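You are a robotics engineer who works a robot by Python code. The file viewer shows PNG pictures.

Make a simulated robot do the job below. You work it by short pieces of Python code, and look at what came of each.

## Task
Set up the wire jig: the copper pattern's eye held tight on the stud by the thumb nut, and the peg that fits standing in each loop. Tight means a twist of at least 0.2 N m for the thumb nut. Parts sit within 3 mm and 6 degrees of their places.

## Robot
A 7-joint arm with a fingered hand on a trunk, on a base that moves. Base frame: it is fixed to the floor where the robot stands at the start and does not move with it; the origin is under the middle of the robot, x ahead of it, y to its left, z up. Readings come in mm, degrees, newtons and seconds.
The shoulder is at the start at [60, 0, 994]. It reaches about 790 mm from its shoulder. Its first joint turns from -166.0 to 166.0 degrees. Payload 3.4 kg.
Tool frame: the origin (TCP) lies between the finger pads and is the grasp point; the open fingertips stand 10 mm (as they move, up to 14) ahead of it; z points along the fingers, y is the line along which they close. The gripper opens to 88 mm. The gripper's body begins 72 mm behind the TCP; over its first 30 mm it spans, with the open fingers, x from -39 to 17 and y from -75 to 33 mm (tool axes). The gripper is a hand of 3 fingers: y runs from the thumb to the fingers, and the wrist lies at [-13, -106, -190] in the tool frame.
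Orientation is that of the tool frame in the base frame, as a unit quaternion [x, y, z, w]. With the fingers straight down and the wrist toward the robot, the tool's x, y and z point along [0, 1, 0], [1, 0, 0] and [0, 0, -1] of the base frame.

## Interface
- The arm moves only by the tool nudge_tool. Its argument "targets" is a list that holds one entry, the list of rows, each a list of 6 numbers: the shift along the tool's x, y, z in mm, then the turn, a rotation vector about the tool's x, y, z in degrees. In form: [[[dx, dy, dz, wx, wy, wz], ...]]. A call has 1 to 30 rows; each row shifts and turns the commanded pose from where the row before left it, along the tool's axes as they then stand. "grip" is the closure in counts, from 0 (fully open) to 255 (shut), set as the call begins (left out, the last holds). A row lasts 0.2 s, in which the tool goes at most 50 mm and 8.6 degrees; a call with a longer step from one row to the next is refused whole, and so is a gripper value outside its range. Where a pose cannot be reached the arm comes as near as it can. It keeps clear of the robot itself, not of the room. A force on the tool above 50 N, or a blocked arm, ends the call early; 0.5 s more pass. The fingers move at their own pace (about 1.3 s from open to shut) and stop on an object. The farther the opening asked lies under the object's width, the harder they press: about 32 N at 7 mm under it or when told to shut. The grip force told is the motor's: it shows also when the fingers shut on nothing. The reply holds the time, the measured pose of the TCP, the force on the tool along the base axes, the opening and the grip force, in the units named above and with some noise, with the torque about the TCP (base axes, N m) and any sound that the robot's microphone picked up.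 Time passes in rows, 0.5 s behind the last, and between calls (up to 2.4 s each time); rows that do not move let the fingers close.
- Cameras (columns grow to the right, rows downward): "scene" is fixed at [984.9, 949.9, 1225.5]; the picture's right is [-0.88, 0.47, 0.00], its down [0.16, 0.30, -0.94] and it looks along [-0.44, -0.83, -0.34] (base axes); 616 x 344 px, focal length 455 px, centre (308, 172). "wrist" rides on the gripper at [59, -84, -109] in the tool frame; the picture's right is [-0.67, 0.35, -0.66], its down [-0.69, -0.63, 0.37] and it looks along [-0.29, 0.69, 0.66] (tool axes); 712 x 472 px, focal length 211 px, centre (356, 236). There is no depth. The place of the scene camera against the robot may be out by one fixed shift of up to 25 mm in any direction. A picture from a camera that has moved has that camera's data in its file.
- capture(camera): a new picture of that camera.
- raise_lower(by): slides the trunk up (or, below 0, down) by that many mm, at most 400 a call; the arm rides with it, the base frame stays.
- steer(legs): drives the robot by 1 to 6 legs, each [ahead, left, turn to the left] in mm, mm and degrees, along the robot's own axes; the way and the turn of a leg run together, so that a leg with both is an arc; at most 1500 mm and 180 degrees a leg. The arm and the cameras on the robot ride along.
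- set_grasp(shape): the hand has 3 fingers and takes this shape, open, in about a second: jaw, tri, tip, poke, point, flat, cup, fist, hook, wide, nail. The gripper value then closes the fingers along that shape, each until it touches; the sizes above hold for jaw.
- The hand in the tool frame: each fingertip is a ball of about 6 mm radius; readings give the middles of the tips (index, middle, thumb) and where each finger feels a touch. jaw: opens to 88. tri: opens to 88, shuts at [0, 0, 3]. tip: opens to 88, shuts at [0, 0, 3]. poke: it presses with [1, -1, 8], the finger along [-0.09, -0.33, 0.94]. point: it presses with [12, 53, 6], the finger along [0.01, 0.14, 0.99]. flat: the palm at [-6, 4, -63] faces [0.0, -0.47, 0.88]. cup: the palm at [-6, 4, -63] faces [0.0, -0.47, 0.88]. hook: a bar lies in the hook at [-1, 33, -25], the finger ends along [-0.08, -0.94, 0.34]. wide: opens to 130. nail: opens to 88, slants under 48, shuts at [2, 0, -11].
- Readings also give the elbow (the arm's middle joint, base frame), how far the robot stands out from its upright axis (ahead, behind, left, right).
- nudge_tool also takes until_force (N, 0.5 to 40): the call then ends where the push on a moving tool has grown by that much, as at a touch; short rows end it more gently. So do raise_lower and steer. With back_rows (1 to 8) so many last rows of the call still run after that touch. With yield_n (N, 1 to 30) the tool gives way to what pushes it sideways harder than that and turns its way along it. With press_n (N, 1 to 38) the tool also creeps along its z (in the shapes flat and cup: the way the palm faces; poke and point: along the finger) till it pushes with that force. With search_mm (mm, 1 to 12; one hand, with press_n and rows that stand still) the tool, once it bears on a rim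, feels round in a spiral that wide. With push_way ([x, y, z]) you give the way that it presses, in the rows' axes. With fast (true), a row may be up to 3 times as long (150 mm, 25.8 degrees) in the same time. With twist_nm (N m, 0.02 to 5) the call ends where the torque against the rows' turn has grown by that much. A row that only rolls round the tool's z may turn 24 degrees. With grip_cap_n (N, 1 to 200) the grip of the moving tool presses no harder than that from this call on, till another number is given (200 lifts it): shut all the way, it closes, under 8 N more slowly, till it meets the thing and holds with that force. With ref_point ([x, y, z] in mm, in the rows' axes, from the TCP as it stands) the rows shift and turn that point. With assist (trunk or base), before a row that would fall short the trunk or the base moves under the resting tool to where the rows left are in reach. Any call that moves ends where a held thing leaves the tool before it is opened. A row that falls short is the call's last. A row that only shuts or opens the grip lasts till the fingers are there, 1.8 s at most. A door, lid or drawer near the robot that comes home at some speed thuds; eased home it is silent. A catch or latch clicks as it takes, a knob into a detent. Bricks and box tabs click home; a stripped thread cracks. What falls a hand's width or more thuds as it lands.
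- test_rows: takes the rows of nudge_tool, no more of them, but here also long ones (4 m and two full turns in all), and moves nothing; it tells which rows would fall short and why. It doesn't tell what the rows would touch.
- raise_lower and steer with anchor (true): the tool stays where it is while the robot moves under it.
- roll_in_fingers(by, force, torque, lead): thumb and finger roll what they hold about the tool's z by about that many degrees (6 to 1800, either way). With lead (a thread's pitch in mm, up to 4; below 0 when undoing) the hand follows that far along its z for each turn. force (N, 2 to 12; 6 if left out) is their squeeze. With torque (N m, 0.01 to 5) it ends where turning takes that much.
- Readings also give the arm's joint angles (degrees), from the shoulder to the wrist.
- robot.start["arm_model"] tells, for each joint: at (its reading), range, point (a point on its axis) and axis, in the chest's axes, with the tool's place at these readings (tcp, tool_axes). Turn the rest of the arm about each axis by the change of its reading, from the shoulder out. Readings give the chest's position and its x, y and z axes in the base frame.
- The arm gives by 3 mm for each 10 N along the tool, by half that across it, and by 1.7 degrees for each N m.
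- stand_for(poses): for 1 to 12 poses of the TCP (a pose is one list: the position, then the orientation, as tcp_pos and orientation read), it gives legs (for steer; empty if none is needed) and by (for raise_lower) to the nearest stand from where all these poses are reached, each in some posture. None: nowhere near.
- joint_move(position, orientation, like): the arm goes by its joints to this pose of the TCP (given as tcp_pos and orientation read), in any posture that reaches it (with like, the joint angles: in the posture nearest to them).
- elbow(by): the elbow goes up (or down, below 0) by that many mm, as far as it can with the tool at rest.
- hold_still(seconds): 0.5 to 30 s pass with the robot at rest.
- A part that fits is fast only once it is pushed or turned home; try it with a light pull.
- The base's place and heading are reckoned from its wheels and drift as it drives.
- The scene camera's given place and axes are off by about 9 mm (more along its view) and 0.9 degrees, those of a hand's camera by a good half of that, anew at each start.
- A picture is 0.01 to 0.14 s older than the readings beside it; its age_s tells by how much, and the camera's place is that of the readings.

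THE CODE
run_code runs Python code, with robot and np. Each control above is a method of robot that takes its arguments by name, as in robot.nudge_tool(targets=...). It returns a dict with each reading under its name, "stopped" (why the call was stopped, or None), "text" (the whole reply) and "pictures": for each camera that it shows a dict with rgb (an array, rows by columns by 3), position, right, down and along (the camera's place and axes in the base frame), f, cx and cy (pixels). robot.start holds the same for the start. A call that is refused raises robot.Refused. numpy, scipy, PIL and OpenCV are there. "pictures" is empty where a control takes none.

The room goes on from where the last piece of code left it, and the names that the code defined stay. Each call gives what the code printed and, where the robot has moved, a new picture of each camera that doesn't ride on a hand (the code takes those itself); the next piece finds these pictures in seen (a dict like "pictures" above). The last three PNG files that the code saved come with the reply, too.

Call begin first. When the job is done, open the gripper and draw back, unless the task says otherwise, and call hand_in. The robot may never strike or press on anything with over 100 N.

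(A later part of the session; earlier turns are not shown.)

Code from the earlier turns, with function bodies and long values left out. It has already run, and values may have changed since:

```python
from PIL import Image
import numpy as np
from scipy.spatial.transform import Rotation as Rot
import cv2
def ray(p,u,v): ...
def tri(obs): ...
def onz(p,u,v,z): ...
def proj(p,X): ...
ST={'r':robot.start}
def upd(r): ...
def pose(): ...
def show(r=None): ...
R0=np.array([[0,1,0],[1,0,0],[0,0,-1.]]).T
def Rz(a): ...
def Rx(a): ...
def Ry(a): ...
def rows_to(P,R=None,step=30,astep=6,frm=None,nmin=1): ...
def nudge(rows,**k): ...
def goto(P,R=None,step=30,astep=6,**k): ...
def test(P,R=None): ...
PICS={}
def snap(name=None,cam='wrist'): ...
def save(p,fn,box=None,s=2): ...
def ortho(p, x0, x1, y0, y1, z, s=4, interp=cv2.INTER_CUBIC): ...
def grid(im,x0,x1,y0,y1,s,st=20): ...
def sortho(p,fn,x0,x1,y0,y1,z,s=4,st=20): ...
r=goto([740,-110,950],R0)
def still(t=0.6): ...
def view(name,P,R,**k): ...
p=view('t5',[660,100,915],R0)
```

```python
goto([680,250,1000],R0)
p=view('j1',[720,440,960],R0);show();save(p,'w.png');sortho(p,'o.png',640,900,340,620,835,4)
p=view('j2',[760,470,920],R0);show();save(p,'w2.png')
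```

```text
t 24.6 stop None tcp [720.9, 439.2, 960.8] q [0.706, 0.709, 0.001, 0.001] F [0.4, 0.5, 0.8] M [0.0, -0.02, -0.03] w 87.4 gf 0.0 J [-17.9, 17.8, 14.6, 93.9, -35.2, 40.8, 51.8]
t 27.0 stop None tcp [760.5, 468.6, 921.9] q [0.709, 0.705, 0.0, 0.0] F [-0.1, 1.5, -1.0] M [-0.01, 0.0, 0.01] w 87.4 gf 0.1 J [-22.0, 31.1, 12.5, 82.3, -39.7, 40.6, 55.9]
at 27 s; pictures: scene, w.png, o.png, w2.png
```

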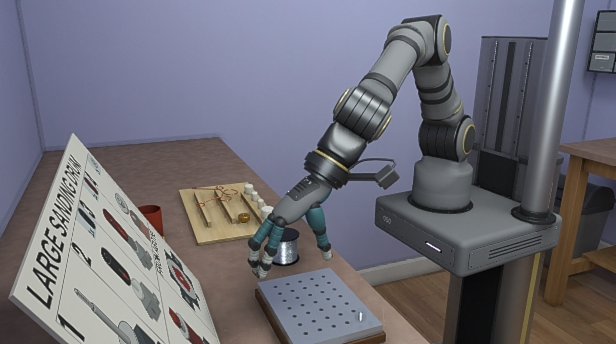

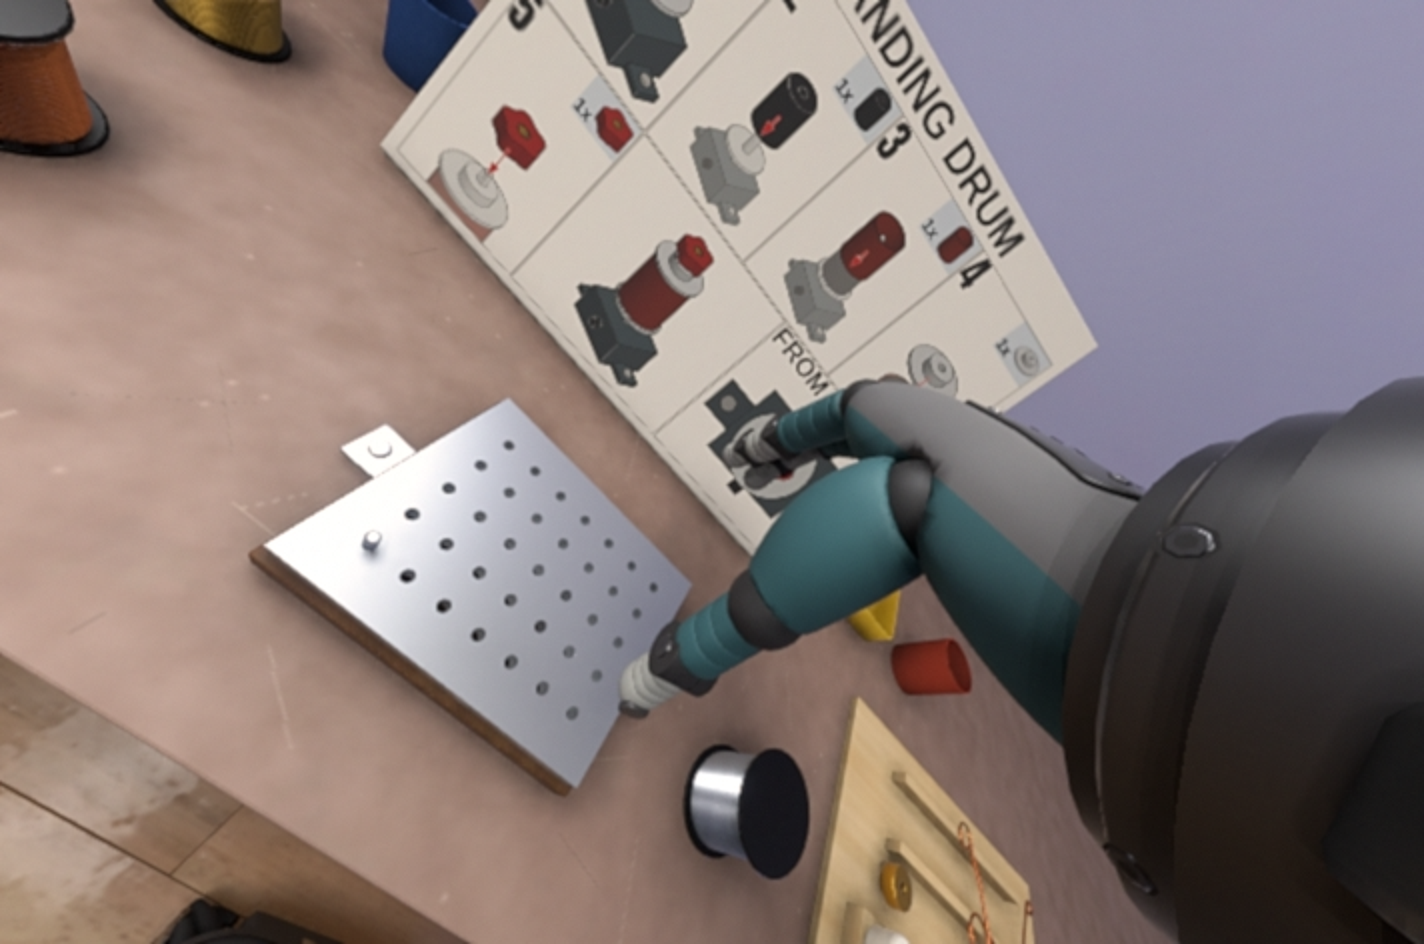

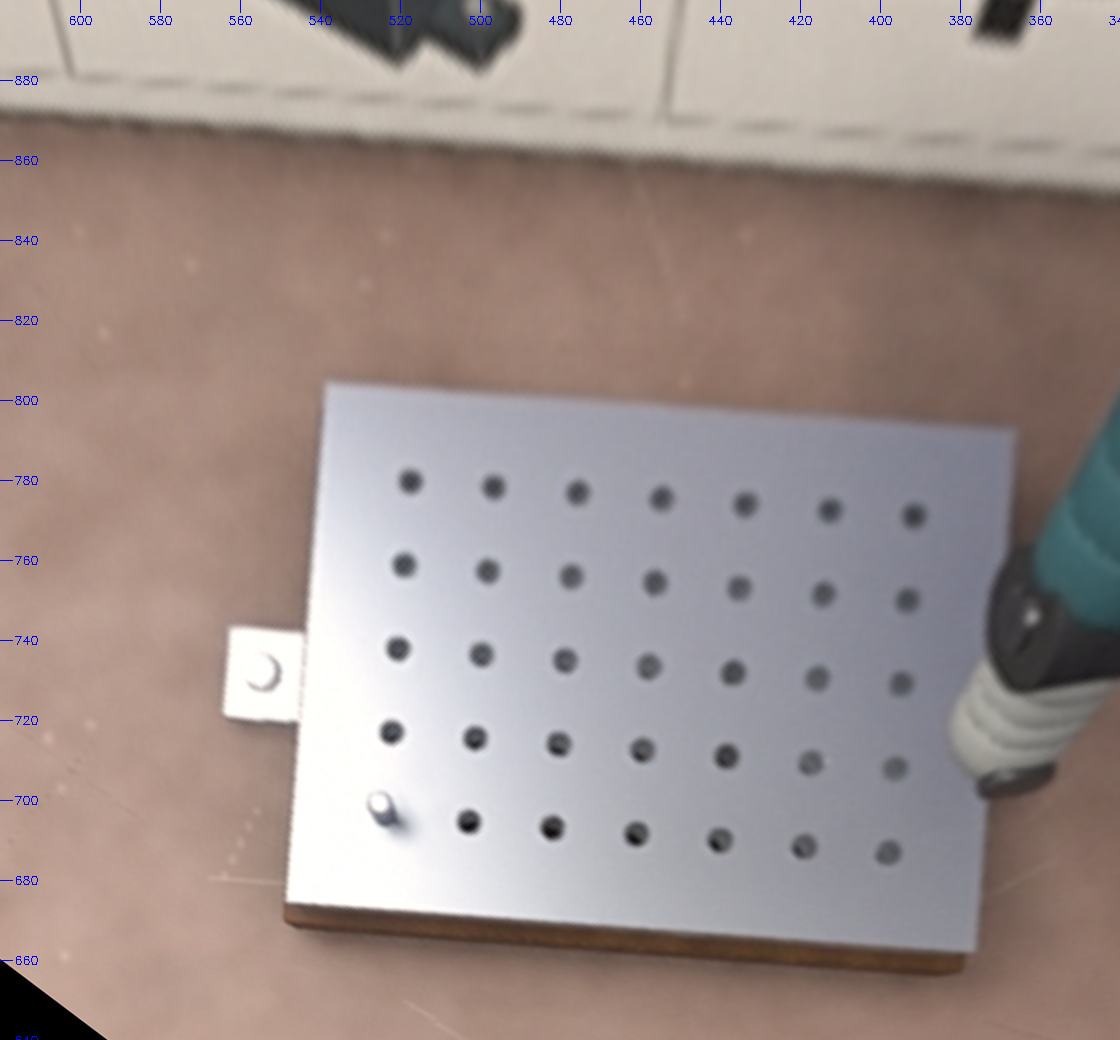

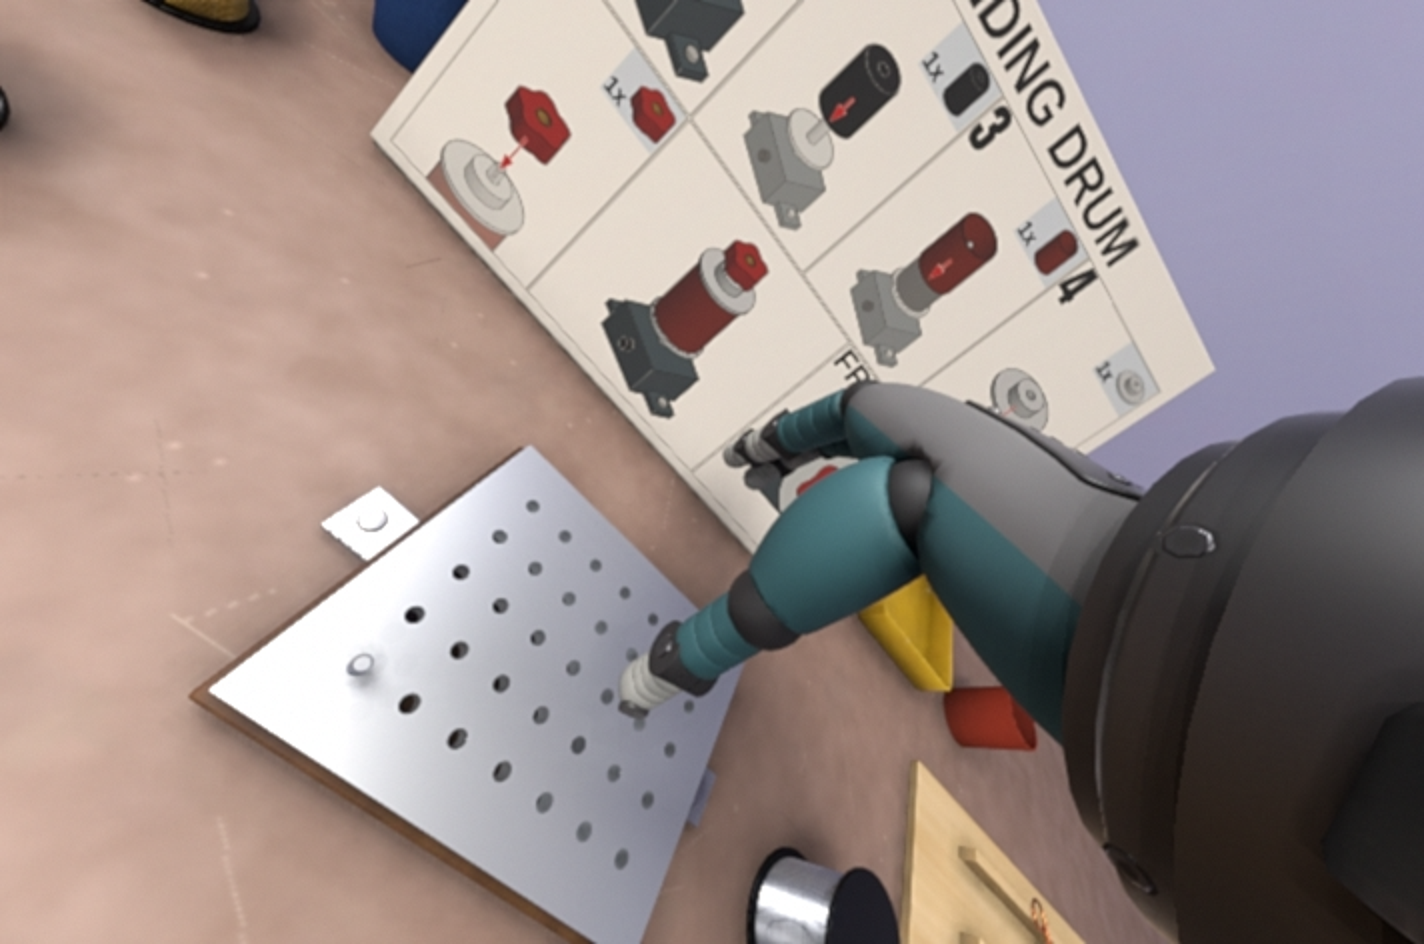

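```python
def camview(name,yaw,campos,tilt=None):
    R=Rz(yaw)@R0
    if tilt is not None: R=R@Rot.from_rotvec(np.radians(tilt)).as_matrix()
    P=np.array(campos)-R@np.array([59,-84,-109.])
    t=robot.test_rows(targets=[rows_to(P,R,100,20)])['text']
    if not t.startswith('every'): print(name,P,t);return None
    p=view(name,P,R);print(name,P,ST['r']['stopped'],ST['r']['joint angles']);return p
camview('j3',30,[650,460,1040])
camview('j4',60,[660,420,1040])
camview('j5',90,[690,400,1040])
camview('j6',107,[720,390,1020])
save(PICS['j4'],'w.png');save(PICS['j6'],'w2.png')
```

```text
j3 [752.25 450.9  931.  ] None [3.1, 29.2, 33.8, 88.2, -22.1, 31.0, 7.5]
j4 [753.1  463.25 931.  ] None [15.6, 44.2, 53.3, 76.2, -15.3, 43.5, -33.3]
j5 [749. 484. 931.] None [8.0, 59.5, 59.8, 53.2, -16.0, 67.2, -61.1]
j6 [751.86 487.58 911.  ] None [-7.6, 72.9, 59.0, 21.6, -18.8, 88.8, -80.1]
at 35 s; pictures: scene, w.png, w2.png
```

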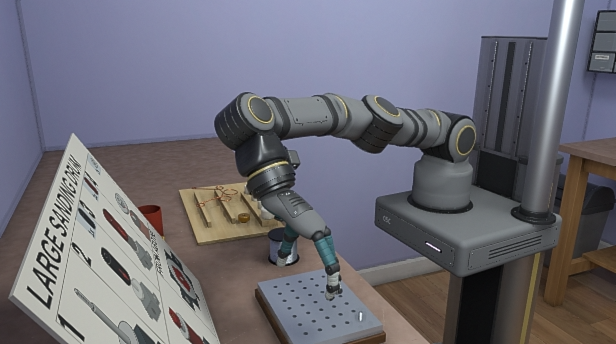

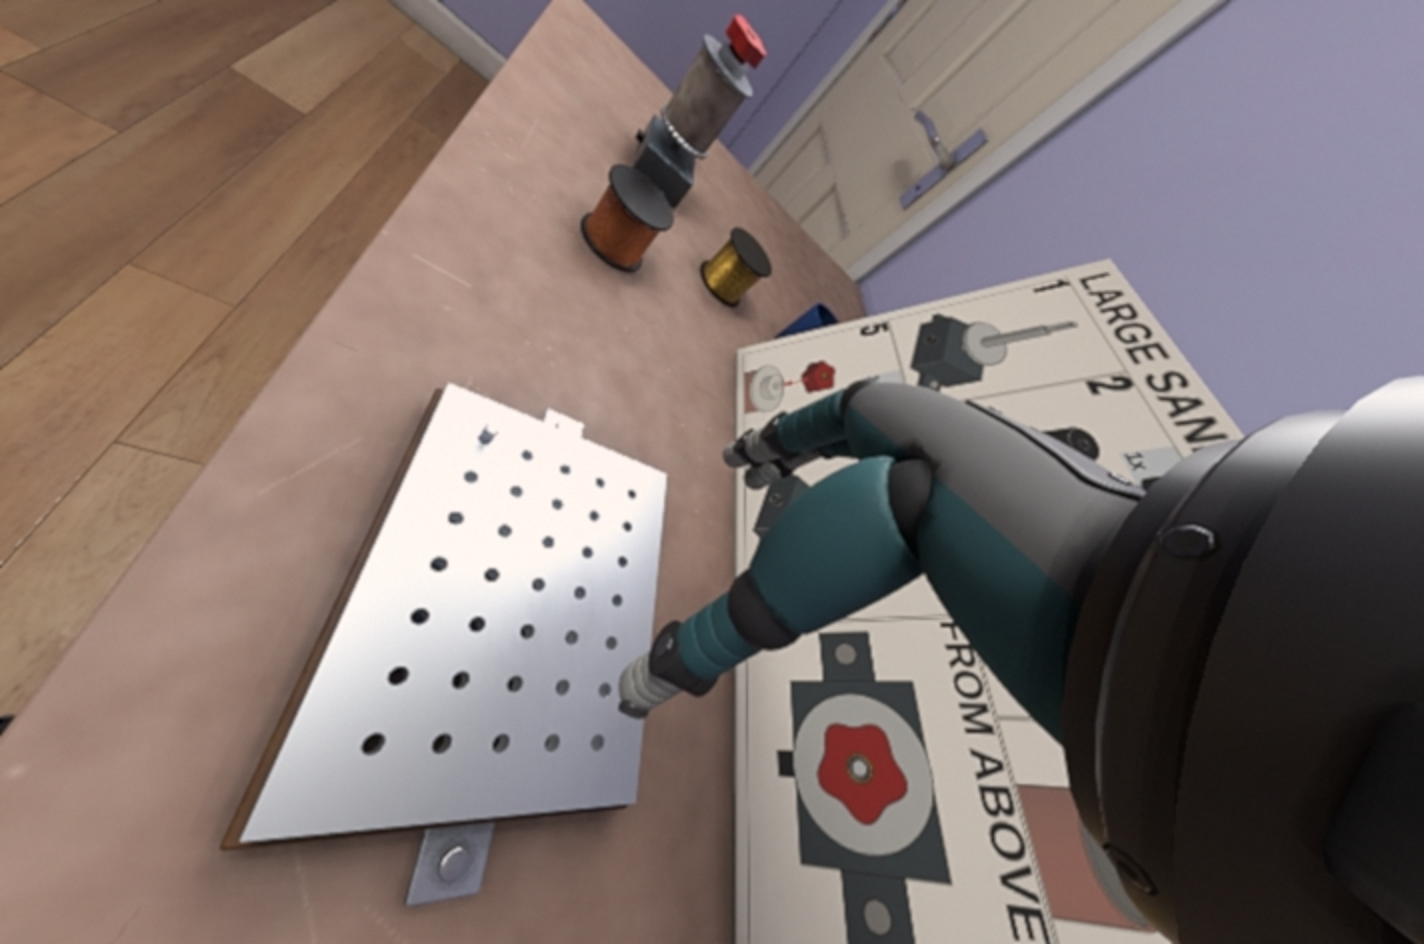

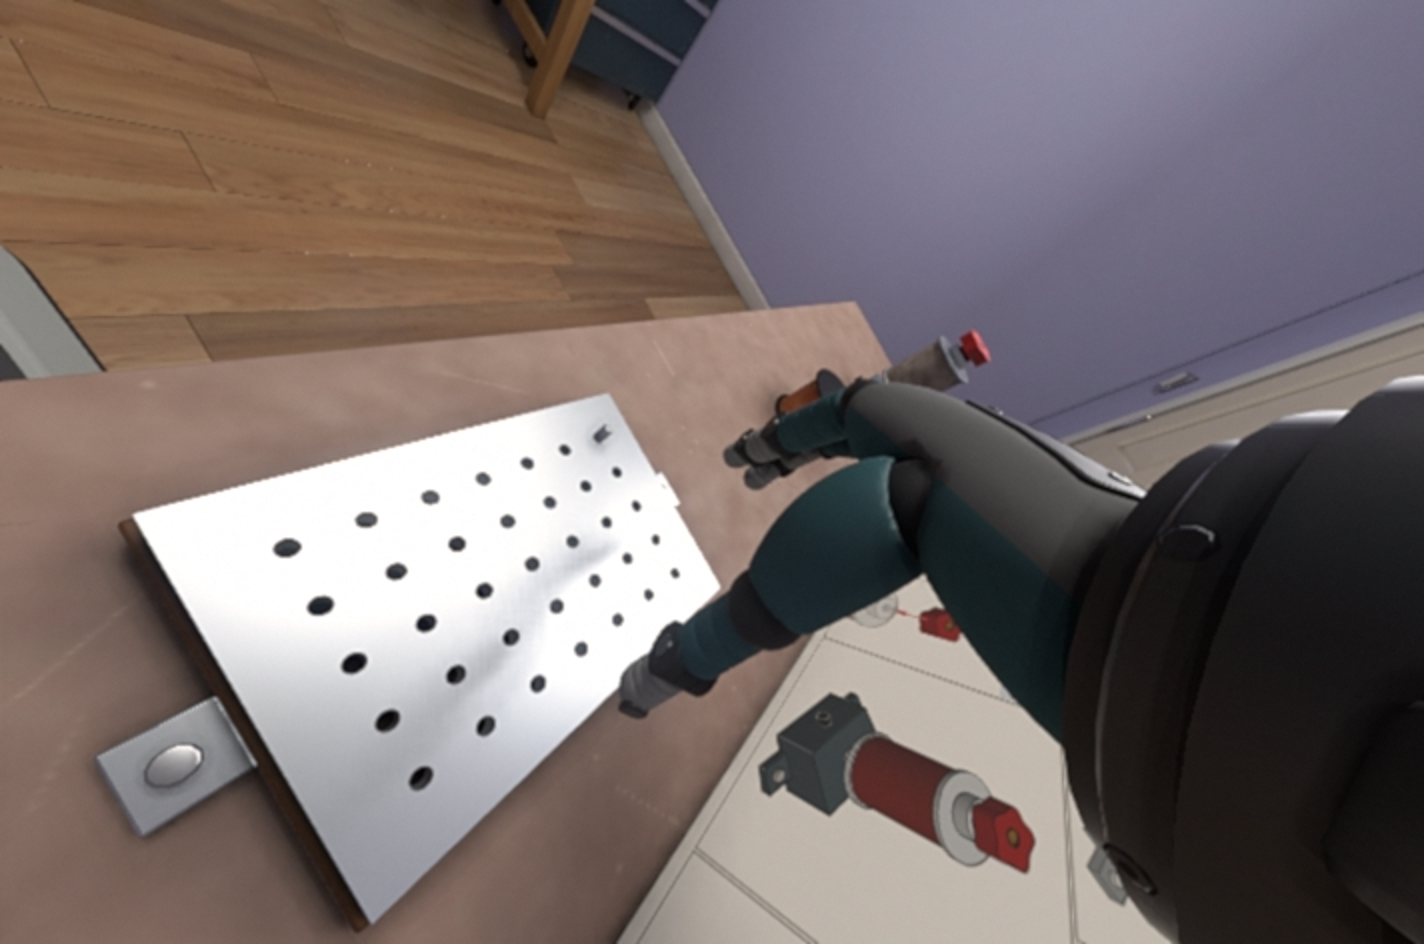

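```python
camview('j7',60,[660,440,1000])
camview('j8',20,[690,480,1060],tilt=[20,0,0])
camview('j9',20,[640,470,1050],tilt=[0,20,0])
camview('j10',-30,[690,540,1040])
camview('j11',0,[630,490,1000])
camview('j12',0,[620,500,1040],tilt=[-12,0,0])
ims=[cv2.resize(PICS[k]['rgb'],(712,472)) for k in ['j7','j8','j9','j10','j11','j12'] if k in PICS]
while len(ims)<6: ims.append(ims[0]*0)
Image.fromarray(np.vstack([np.hstack(ims[i:i+2]) for i in (0,2,4)])).save('w.png')
```

```text
j7 [753.1  483.25 891.  ] None [10.8, 46.7, 48.6, 77.7, -15.4, 37.3, -32.3]
j8 [749.32 438.8  928.84] None [-7.6, 42.9, 28.0, 60.6, -22.8, 64.4, 13.1]
j9 [725.15 481.66 927.39] None [10.5, 28.0, 40.3, 95.8, -5.4, 23.1, 11.2]
j10 [733.25 446.9  931.  ] None [-35.8, 30.4, 0.1, 80.6, -40.0, 58.6, 84.0]
j11 [714. 431. 891.] None [-25.7, 21.2, 4.5, 102.1, -40.3, 30.0, 60.4]
j12 [724.83 441.   950.85] None [-34.1, 14.1, -1.7, 105.2, -56.8, 28.4, 76.5]
at 51 s; pictures: scene, w.png
```

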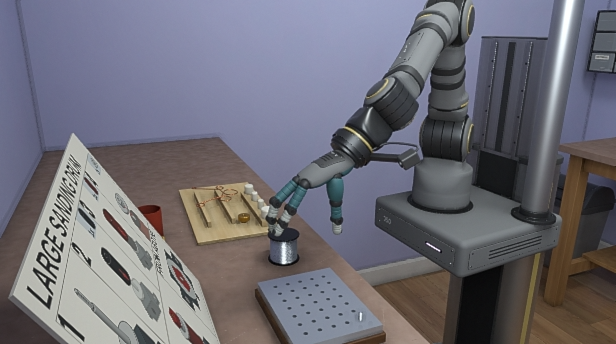

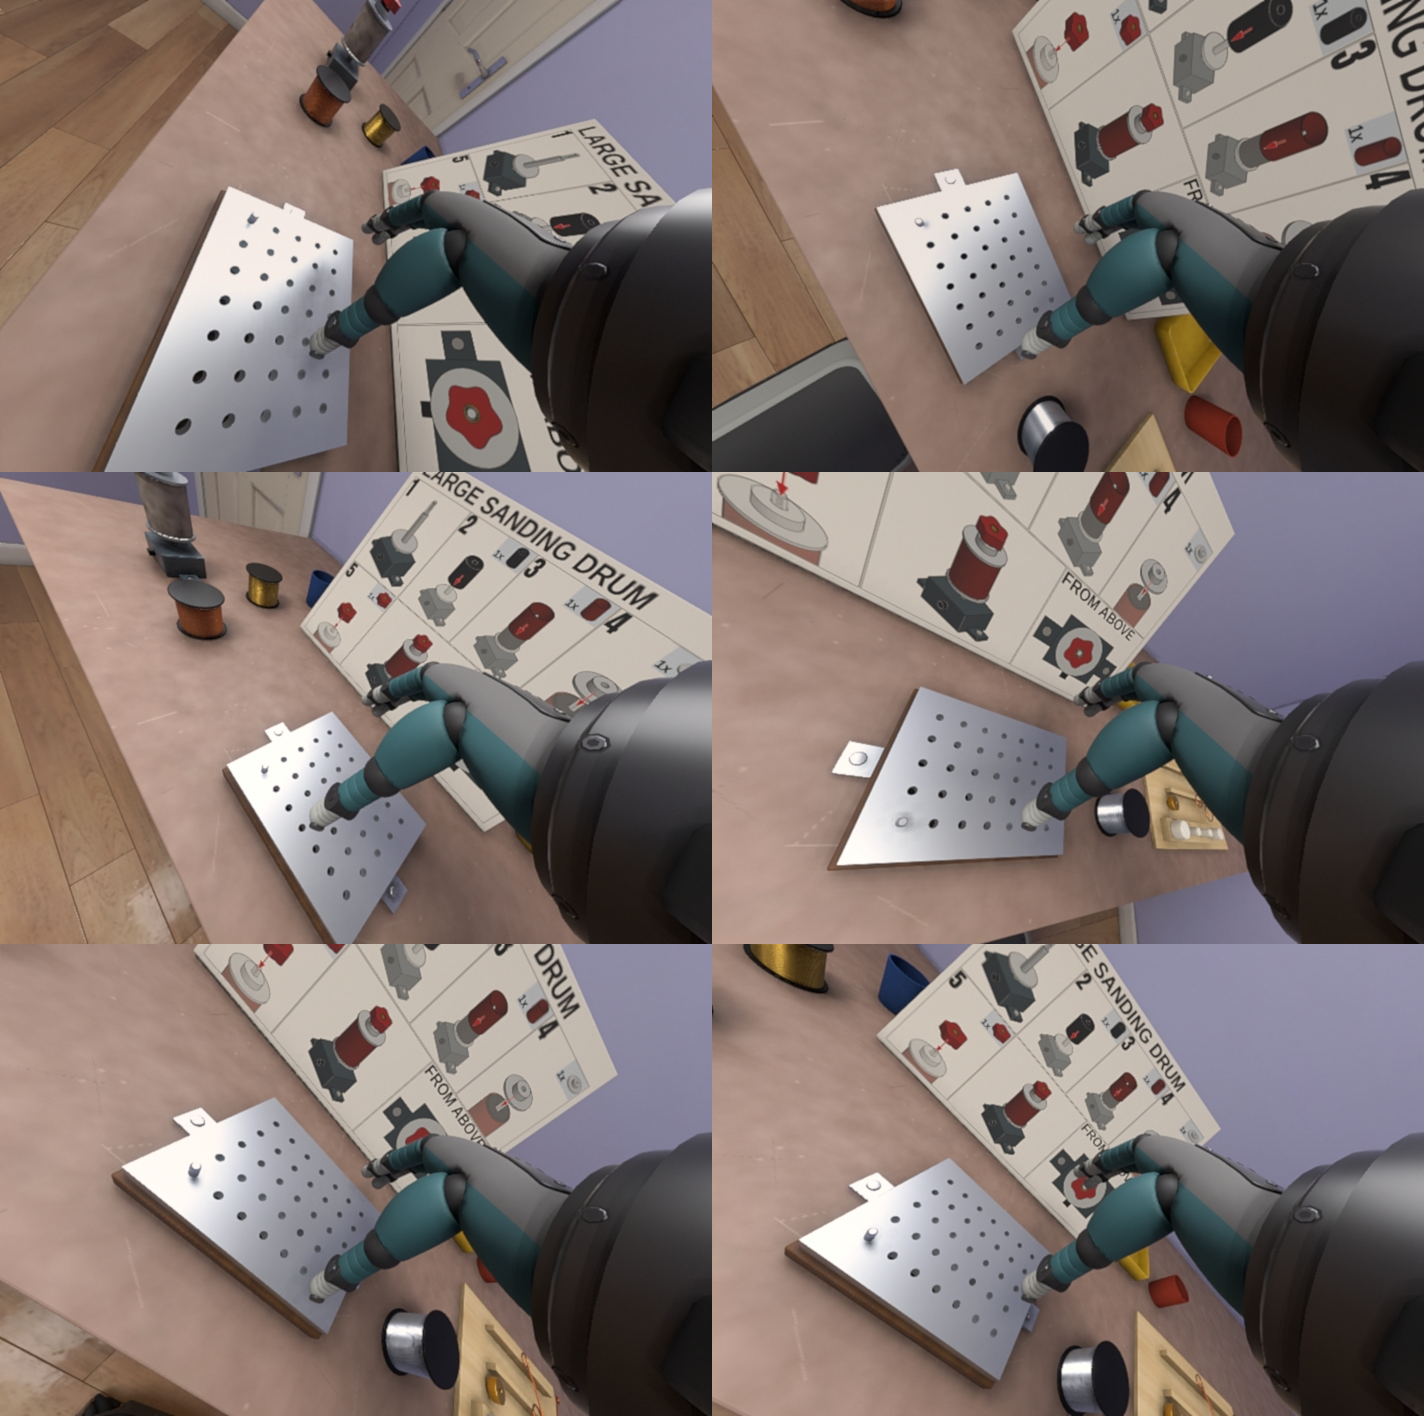

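```python
from scipy.optimize import least_squares, minimize
from scipy import ndimage as ndi
def samp(img,uv,order=1):
    return ndi.map_coordinates(img,[uv[...,1]-0.5,uv[...,0]-0.5],order=order,mode='nearest')
def gray(p): return p['rgb'].astype(float).mean(2)
def hole(G,i,j):
    # i along +x (0..4), j along -y (0..6)
    x,y,z,a,s=G[:5];a=np.radians(a)
    return np.array([x,y,z])+s*i*np.array([np.cos(a),np.sin(a),0])+s*j*np.array([np.sin(a),-np.cos(a),0])
def handmask(p):
    m=np.zeros((472,712),np.uint8)
    pts=np.array([(612,690),(640,640),(720,585),(760,520),(740,495),(715,455),(770,405),(860,370),(1424,370),(1424,944),(1060,944),(1060,750),(920,590),(800,650),(715,700),(635,725)])//2
    cv2.fillPoly(m,[pts.astype(np.int32)],1);return cv2.dilate(m,np.ones((5,5)))
HM=handmask(None)
th=np.linspace(0,2*np.pi,36,endpoint=False);CS=np.stack([np.cos(th),np.sin(th),0*th],1)
def findhole(p,X,g,rng=4,r0=3.0):
    def score(d,r):
        C=X+np.array([d[0],d[1],0])
        a=samp(g,proj(p,C+CS*(r-0.6)));b=samp(g,proj(p,C+CS*(r+0.6)))
        return np.mean(np.sqrt(np.clip((b-a)/b,0,None)+0.01))
    best=max(((score((dx,dy),r0),dx,dy) for dx in np.arange(-rng,rng+.1,.7) for dy in np.arange(-rng,rng+.1,.7)))
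    o=minimize(lambda q:-score(q[:2],q[2]),[best[1],best[2],r0],method='Nelder-Mead',options=dict(xatol=.02,fatol=1e-5,initial_simplex=np.array([best[1],best[2],r0])+np.vstack([np.zeros(3),np.eye(3)*.4])))
    return X+np.array([o.x[0],o.x[1],0]),o.x[2],-o.fun
G=np.array([696,524,835,-4.2,21.0])
JK=[f'j{i}' for i in range(1,13)]
# coarse offset per view
OBS={}
for k in JK:
    p=PICS[k];g=gray(p)
    ij=[(i,j) for i in range(5) for j in range(7) if (i,j)!=(0,0)]
    H=np.array([hole(G,*q) for q in ij])
    best=None
    for dx in np.arange(-10,10.1,1):
        for dy in np.arange(-10,10.1,1):
            uv=proj(p,H+[dx,dy,0]);ok=samp(HM,uv,0)==0
            s=np.mean((samp(g,uv)/samp(g,proj(p,H+[dx+6,dy,0])))[ok])
            if best is None or s<best[0]:best=(s,dx,dy)
    L=[]
    for q,X in zip(ij,H+[best[1],best[2],0]):
        uv=proj(p,X+CS*5)
        if samp(HM,uv,0).max()>0 or uv.min()<1 or uv[:,1].max()>470: continue
        C,r,s=findhole(p,X,g,2.1)
        if s>0.25 and 2.2<r<3.8: L.append((*q,*proj(p,C),r,s))
    OBS[k]=np.array(L);print(k,best,len(L),OBS[k][:,4].mean())
for k in JK:
    p=PICS[k];Rc=np.array([p['right'],p['down'],p['along']]).T
    print(k,p['R'].T@(p['position']-p['tcp']),np.degrees(Rot.from_matrix(p['R'].T@Rc).as_rotvec()))
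```

```text
j1 (np.float64(0.47199103474743126), np.float64(-1.0), np.float64(0.0)) 32 2.59279473064574
j2 (np.float64(0.4574551674837625), np.float64(-2.0), np.float64(0.0)) 26 2.8119166381068132
j3 (np.float64(0.39837929066125044), np.float64(-1.0), np.float64(3.0)) 30 2.6423925822197747
j4 (np.float64(0.3539001752571373), np.float64(0.0), np.float64(9.0)) 27 2.5709143647093504
j5 (np.float64(0.29096215605993303), np.float64(-4.0), np.float64(10.0)) 27 2.5226651458410525
j6 (np.float64(0.3706430566200429), np.float64(-8.0), np.float64(-8.0)) 27 2.5595260873994743
j7 (np.float64(0.4105034488664398), np.float64(0.0), np.float64(8.0)) 29 2.7900604465662404
j8 (np.float64(0.31412735444355383), np.float64(-4.0), np.float64(4.0)) 14 2.5947342894253853
j9 (np.float64(0.42474023527110105), np.float64(0.0), np.float64(4.0)) 20 2.5726062429953065
j10 (np.float64(0.4864934308263616), np.float64(-5.0), np.float64(-2.0)) 29 2.76201185290915
j11 (np.float64(0.46581298449641795), np.float64(2.0), np.float64(1.0)) 31 2.664715211469825
j12 (np.float64(0.47501462438599035), np.float64(1.0), np.float64(0.0)) 29 2.6905938597846935
j1 [  58.65  -81.84 -110.93] [-41.74  46.76 130.89]
j2 [  59.84  -82.14 -107.2 ] [-41.64  47.06 130.72]
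j3 [  57.17  -84.15 -109.38] [-41.67  46.89 130.67]
j4 [  57.2   -82.58 -109.52] [-41.7   46.99 130.66]
j5 [  57.15  -84.61 -109.1 ] [-41.71  46.86 130.68]
j6 [  56.29  -83.55 -110.04] [-41.42  46.89 130.81]
j7 [  56.54  -82.1  -108.83] [-41.56  46.8  130.8 ]
j8 [  60.1   -82.94 -109.85] [-41.56  47.06 130.76]
j9 [  59.82  -81.66 -108.56] [-41.64  46.78 130.79]
j10 [  59.18  -82.89 -110.28] [-41.48  46.93 130.77]
j11 [  58.58  -82.1  -110.84] [-41.45  46.76 130.92]
j12 [  58.2   -82.06 -108.93] [-41.49  46.74 130.84]
at 51 s; pictures: none, as the robot has not moved
```

```python
def camR(p): return np.array([p['right'],p['down'],p['along']]).T
RC0=Rot.from_rotvec(np.radians([-41.58,46.88,130.77])).as_matrix();TC0=np.array([58.2,-82.8,-109.5])
def corr(p,c,mode='cam'):
    q=dict(p)
    if mode=='cam': Rc=camR(p);t=np.array(p['position'],float)
    else: Rc=p['R']@RC0;t=p['tcp']+p['R']@TC0
    U,_,V=np.linalg.svd(Rc);Rc=U@V
    q['position']=t+Rc@c[:3];Rc=Rc@Rot.from_rotvec(np.radians(c[3:6])).as_matrix()
    q['right'],q['down'],q['along']=Rc.T
    if len(c)>6:q['f']=p['f']*(1+c[6]/100)
    return q
def fit(keys,mode,nf=6):
    def res(x):
        out=[]
        for k in keys:
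            O=OBS[k];q=corr(PICS[k],x[5:],mode)
            out.append((proj(q,np.array([hole(x[:5],i,j) for i,j in O[:,:2]]))-O[:,2:4]).ravel())
        return np.concatenate(out)
    o=least_squares(res,np.r_[G,np.zeros(nf)],loss='soft_l1',f_scale=.5)
    print(mode,o.x,'rms',np.sqrt(np.mean(o.fun**2)))
    return o
safe=['j1','j2','j3','j4','j7','j9','j10','j11','j12']
o=fit(safe,'tcp');o=fit(safe,'cam');o7=fit(safe,'cam',7)
G=o.x[:5];CC=o.x[5:]
def detect(p,G,rng=2.1):
    g=gray(p);L=[]
    for i in range(5):
        for j in range(7):
            if (i,j)==(0,0):continue
            X=hole(G,i,j);uv=proj(p,X+CS*5)
            if samp(HM,uv,0).max()>0 or uv.min()<1 or uv[:,1].max()>470: continue
            C,r,s=findhole(p,X,g,rng,2.6)
            if s>0.25 and 2.0<r<3.5: L.append((i,j,*proj(p,C),r,s))
    return np.array(L)
for k in JK: OBS[k]=detect(corr(PICS[k],CC),G);print(k,len(OBS[k]),OBS[k][:,4].mean())
o=fit(JK,'tcp');o=fit(JK,'cam');o7=fit(JK,'cam',7)
G=o.x[:5];CC=o.x[5:]
for k in JK:
    q=corr(PICS[k],CC);O=OBS[k]
    d=np.array([onz(q,u,v,G[2])-hole(G,i,j) for i,j,u,v in O[:,:4]])
    print(k,d.mean(0),d.std(0))
```

```text
tcp [689.06 526.04 841.83  -4.53  20.06  -0.42   2.04  -0.12  -0.16  -1.24   0.89] rms 0.6429472073003213
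cam [690.29 527.37 841.68  -4.61  20.34   0.41   0.39  -2.25  -0.25  -1.07   0.86] rms 0.7276598562111872
cam [690.22 527.42 841.57  -4.58  20.35  -0.18   0.87  -0.89  -0.08  -0.9    0.85  -1.09] rms 0.7218891622766829
j1 34 2.475224413306628
j2 26 2.701685565854817
j3 30 2.551798573460075
j4 29 2.453246816973699
j5 29 2.4185194294430947
j6 27 2.4607578972208435
j7 30 2.6515777273352037
j8 24 2.3466828170698624
j9 20 2.4509985757390638
j10 28 2.669874606406829
j11 31 2.5500613177844405
j12 31 2.54804264644685
tcp [688.74 525.81 843.47  -4.37  20.07  -0.52   2.46  -1.87   0.17  -0.93   0.74] rms 0.6577956487617067
cam [690.35 526.94 843.21  -4.71  20.23  -0.06   0.76  -2.68  -0.14  -0.74   0.89] rms 0.9188585335778398
cam [690.33 526.96 843.17  -4.71  20.24  -0.25   0.9   -2.24  -0.09  -0.68   0.89  -0.35] rms 0.9185162197859096
j1 [ 0.52 -0.15  0.  ] [0.15 0.14 0.  ]
j2 [0.4  0.47 0.  ] [0.22 0.32 0.  ]
j3 [-0.29 -1.9   0.  ] [0.08 0.11 0.  ]
j4 [1.09 0.29 0.  ] [0.09 0.16 0.  ]
j5 [-0.52 -1.66  0.  ] [0.12 0.1  0.  ]
j6 [0.01 0.71 0.  ] [0.13 0.11 0.  ]
j7 [-0.24 -0.13  0.  ] [0.09 0.15 0.  ]
j8 [-1.15  1.04  0.  ] [0.18 0.15 0.  ]
j9 [-0.31  0.22  0.  ] [0.2  0.21 0.  ]
j10 [-0.28 -0.15  0.  ] [0.11 0.18 0.  ]
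j11 [0.32 0.31 0.  ] [0.23 0.24 0.  ]
j12 [-0.44  0.07  0.  ] [0.16 0.2  0.  ]
at 51 s; pictures: none, as the robot has not moved
```

```python
L=[];
for i in range(8):
    r=still(0.5);p=snap()
    O=detect(corr(p,CC),G)
    L.append(np.r_[r['tcp_pos'],np.degrees(Rot.from_matrix(PICS['j12']['R'].T@p['R']).as_rotvec()),p['position'],np.degrees(Rot.from_matrix(camR(PICS['j12']).T@camR(p)).as_rotvec()),O[:5,2:4].mean(0)])
    print(L[-1],r['joint angles'])
print(np.std(L,0))
print(robot.capture(camera='wrist')['text'])
```

```text
[ 724.8   439.9   951.3     0.      0.      0.    621.4   497.5  1040.9     0.01    0.      0.    223.21  344.23] [-34.1, 14.1, -1.7, 105.2, -56.8, 28.4, 76.5]
[ 724.8   440.    951.3     0.      0.      0.    621.4   497.5  1040.9     0.01   -0.      0.    223.25  344.25] [-34.1, 14.1, -1.7, 105.2, -56.8, 28.4, 76.5]
[ 724.8   440.    951.3     0.      0.      0.    621.4   497.5  1040.9     0.01    0.      0.    223.26  344.24] [-34.1, 14.1, -1.7, 105.2, -56.8, 28.4, 76.5]
[ 724.8   440.    951.3     0.      0.      0.    621.4   497.5  1040.9     0.01   -0.      0.    223.23  344.25] [-34.1, 14.1, -1.7, 105.2, -56.8, 28.4, 76.5]
[ 724.8   440.    951.3     0.      0.      0.    621.4   497.5  1040.9     0.01   -0.      0.    223.23  344.26] [-34.1, 14.1, -1.7, 105.2, -56.8, 28.4, 76.5]
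[ 724.8   440.    951.3     0.      0.      0.    621.4   497.5  1040.9     0.01    0.      0.    223.22  344.25] [-34.1, 14.1, -1.7, 105.2, -56.8, 28.4, 76.5]
[ 724.8   440.    951.3     0.      0.      0.    621.4   497.5  1040.9     0.01   -0.      0.    223.21  344.27] [-34.1, 14.1, -1.7, 105.2, -56.8, 28.4, 76.5]
[ 724.8   440.    951.3     0.      0.      0.    621.4   497.5  1040.9     0.01   -0.      0.    223.21  344.24] [-34.1, 14.1, -1.7, 105.2, -56.8, 28.4, 76.5]
[0.   0.03 0.   0.   0.   0.   0.   0.   0.   0.   0.   0.   0.02 0.01]
taken
at 55 s; pictures: scene
```

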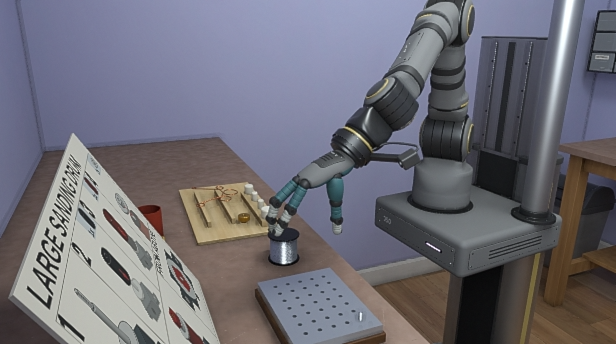

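```python
G=np.array([688.7,525.8,843.5,-4.37,20.0])
def fit2(keys,mode='tcp'):
    def res(x):
        g=np.r_[x[:4],20.]
        return np.concatenate([(proj(corr(PICS[k],x[4:],mode),np.array([hole(g,i,j) for i,j in OBS[k][:,:2]]))-OBS[k][:,2:4]).ravel() for k in keys])
    o=least_squares(res,np.r_[G[:4],np.zeros(6)]);print(o.x,np.sqrt(np.mean(o.fun**2)));return o
o=fit2(JK);G=np.r_[o.x[:4],20.];CT=o.x[4:]
def cal(p): return corr(p,CT,'tcp')
def pnp(p,O,G=None,f=None):
    G=globals()['G'] if G is None else G
    q0=cal(p)
    if f: q0['f']=f
    H=np.array([hole(G,i,j) for i,j in O[:,:2]])
    o=least_squares(lambda c:(proj(corr(q0,c),H)-O[:,2:4]).ravel(),np.zeros(6),loss='soft_l1',f_scale=.2)
    return corr(q0,o.x),o
for f in (208,209.5,210.7,212,213.5):
    print(f,np.sqrt(np.mean(np.concatenate([pnp(PICS[k],OBS[k],f=f)[1].fun for k in JK])**2)))
RC=camR(cal(PICS['j1']));RC=PICS['j1']['R'].T@RC;TC=PICS['j1']['R'].T@(cal(PICS['j1'])['position']-PICS['j1']['tcp']);print(TC)
def tool_from_cam(q):
    R=camR(q)@RC.T;return q['position']-R@TC,R
for k in JK:
    q,o=pnp(PICS[k],OBS[k]);t,R=tool_from_cam(q)
    print(k,'rms %.2f'%np.sqrt(np.mean(o.fun**2)),'tcp true-read',t-PICS[k]['tcp'],'rot',np.degrees(Rot.from_matrix(R@PICS[k]['R'].T).as_rotvec()))
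```

```text
[689.06 525.67 843.83  -4.6   -0.38   2.43  -1.67   0.08  -0.91   0.95] 0.6482015568862174
208 0.12641144989018255
209.5 0.09432382499939955
210.7 0.08403707847469355
212 0.09335700249669089
213.5 0.12338895370996465
[  57.26  -85.62 -109.46]
j1 rms 0.09 tcp true-read [-0.7   0.92  0.59] rot [-0.84 -0.31 -0.24]
j2 rms 0.09 tcp true-read [-1.53  1.85 -0.49] rot [-0.94 -0.88 -0.05]
j3 rms 0.08 tcp true-read [-1.68  0.73  0.06] rot [-0.46 -0.66 -0.06]
j4 rms 0.09 tcp true-read [-1.79  0.31 -0.14] rot [-0.14 -0.89 -0.08]
j5 rms 0.10 tcp true-read [-0.79 -0.29 -0.13] rot [ 0.49 -0.92 -0.08]
j6 rms 0.10 tcp true-read [-0.82 -1.17  0.6 ] rot [ 0.64 -0.48 -0.01]
j7 rms 0.07 tcp true-read [ 0.33  0.05 -0.4 ] rot [-0.13 -0.83 -0.09]
j8 rms 0.09 tcp true-read [-0.78  1.95  0.46] rot [-0.65 -0.72  0.2 ]
j9 rms 0.09 tcp true-read [-0.49  1.73  0.01] rot [-0.65 -0.37 -0.26]
j10 rms 0.09 tcp true-read [-0.11  1.18  0.7 ] rot [-0.78 -0.09 -0.05]
j11 rms 0.07 tcp true-read [0.26 0.21 0.54] rot [-0.59 -0.17 -0.13]
j12 rms 0.06 tcp true-read [-0.44  0.75 -0.23] rot [-0.7  -0.26 -0.37]
at 55 s; pictures: none, as the robot has not moved
```

```python
PN={k:pnp(PICS[k],OBS[k])[0] for k in JK}
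def rv(R): return np.degrees(Rot.from_matrix(R).as_rotvec())
def mR(v): return Rot.from_rotvec(np.radians(v)).as_matrix()
for mode in ('tcp','cam'):
  for wt in (0,1):
    def base(k):
        p=PICS[k]
        if mode=='tcp': return p['tcp'],p['R']
        q=corr(p,np.zeros(6));R=camR(q)@RC0.T;return q['position']-R@TC0,R
    def res(x):
        out=[]
        for k in JK:
            q=PN[k];t,R=base(k)
            Rw=mR([x[6]*wt,x[7]*wt,x[8]]);c0=hole(G,2,3)
            Rc=Rw@camR(q);pc=Rw@(q['position']-c0)+c0+x[9:12]
            Rt=Rc@(RC0@mR(x[3:6])).T;tt=pc-Rt@(TC0+x[:3])
            out.append(np.r_[tt-t,4*rv(Rt@R.T)])
        return np.array(out)
    o=least_squares(lambda x:np.r_[res(x).ravel(),x*0.02],np.zeros(12))
    print(mode,wt,'TC',TC0+o.x[:3],'rot',o.x[3:6],'world',o.x[6:]);r_=res(o.x);r_[:,3:]/=4;print('  std',r_.std(0))
    if mode=='tcp' and wt==0: print(r_);X_he=o.x.copy()
```

```text
tcp 0 TC [  60.41  -86.64 -107.62] rot [-0.26  0.05  0.88] world [ 0.    0.   -0.42 -0.15 -0.24 -0.55]
  std [0.65 0.52 0.4  0.1  0.18 0.07]
[[-0.21 -0.17  0.5  -0.07  0.1  -0.14]
 [-0.83  0.46 -0.57 -0.17 -0.48  0.06]
 [-0.78 -0.08 -0.03  0.01  0.07  0.04]
 [-0.77  0.12 -0.23 -0.1  -0.03  0.02]
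 [ 0.11  0.09 -0.22  0.09 -0.15  0.03]
 [-0.18 -0.59  0.51  0.02  0.13  0.09]
 [ 1.5  -0.14 -0.49 -0.09  0.04  0.02]
 [ 0.07  0.99  0.06  0.06 -0.03  0.01]
 [ 0.59  0.83 -0.41  0.    0.08 -0.05]
 [-0.1  -0.29  0.6   0.09 -0.12  0.06]
 [ 0.68 -0.85  0.44  0.18  0.23 -0.03]
 [-0.07 -0.38 -0.17 -0.06  0.14 -0.11]]
tcp 1 TC [  60.36  -86.63 -107.64] rot [-0.26  0.03  0.9 ] world [ 0.02  0.02 -0.42 -0.17 -0.2  -0.55]
  std [0.65 0.52 0.4  0.1  0.18 0.07]
cam 0 TC [  60.15  -85.4  -109.9 ] rot [-0.23  0.03  0.85] world [-0.    0.   -0.38  1.55  0.32  1.69]
  std [0.62 0.75 0.58 0.09 0.12 0.04]
cam 1 TC [  60.11  -85.42 -109.91] rot [-0.21  0.02  0.86] world [ 0.03  0.   -0.38  1.55  0.36  1.69]
  std [0.62 0.75 0.58 0.09 0.12 0.04]
at 55 s; pictures: none, as the robot has not moved
```

```python
TC=np.array([60.3,-86.4,-107.9]);TW=mR([-0.24,0.04,0.86]);RC=RC0@TW
c0=hole(G,2,3);s_=Rz(-0.41)@(G[:3]-c0)+c0+[-0.15,-0.24,-0.5];G=np.r_[s_,G[3]-0.41,20.];print(G)
def cal(p):
    q=dict(p);U,_,V=np.linalg.svd(camR(p));Rc=U@V@TW
    R=Rc@RC.T
    q['position']=p['tcp']+R@TC;q['right'],q['down'],q['along']=Rc.T;return q
for k in JK:
    q=cal(PICS[k]);O=OBS[k]
    d=np.array([onz(q,u,v,G[2])-hole(G,i,j) for i,j,u,v in O[:,:4]]);print(k,d.mean(0)[:2],d.std(0)[:2])
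save(PICS['t2'],'w.png',s=2)
sortho(cal(PICS['t2']),'o.png',660,800,-135,30,845,8,10)
sortho(cal(PICS['t3']),'o2.png',660,800,-135,30,845,8,10)
```

```text
[689.36 525.68 843.33  -5.01  20.  ]
j1 [0.5  0.13] [0.1  0.09]
j2 [ 0.91 -0.6 ] [0.17 0.2 ]
j3 [1.36 0.03] [0.1  0.07]
j4 [1.26 0.4 ] [0.1  0.12]
j5 [0.03 0.22] [0.1 0.1]
j6 [0.18 0.69] [0.09 0.09]
j7 [-1.01  0.49] [0.13 0.19]
j8 [ 0.38 -0.86] [0.08 0.1 ]
j9 [ 0.08 -1.03] [0.14 0.17]
j10 [0.1  0.19] [0.08 0.09]
j11 [-0.45  0.74] [0.05 0.09]
j12 [0.52 0.41] [0.09 0.13]
at 55 s; pictures: w.png, o.png, o2.png
```

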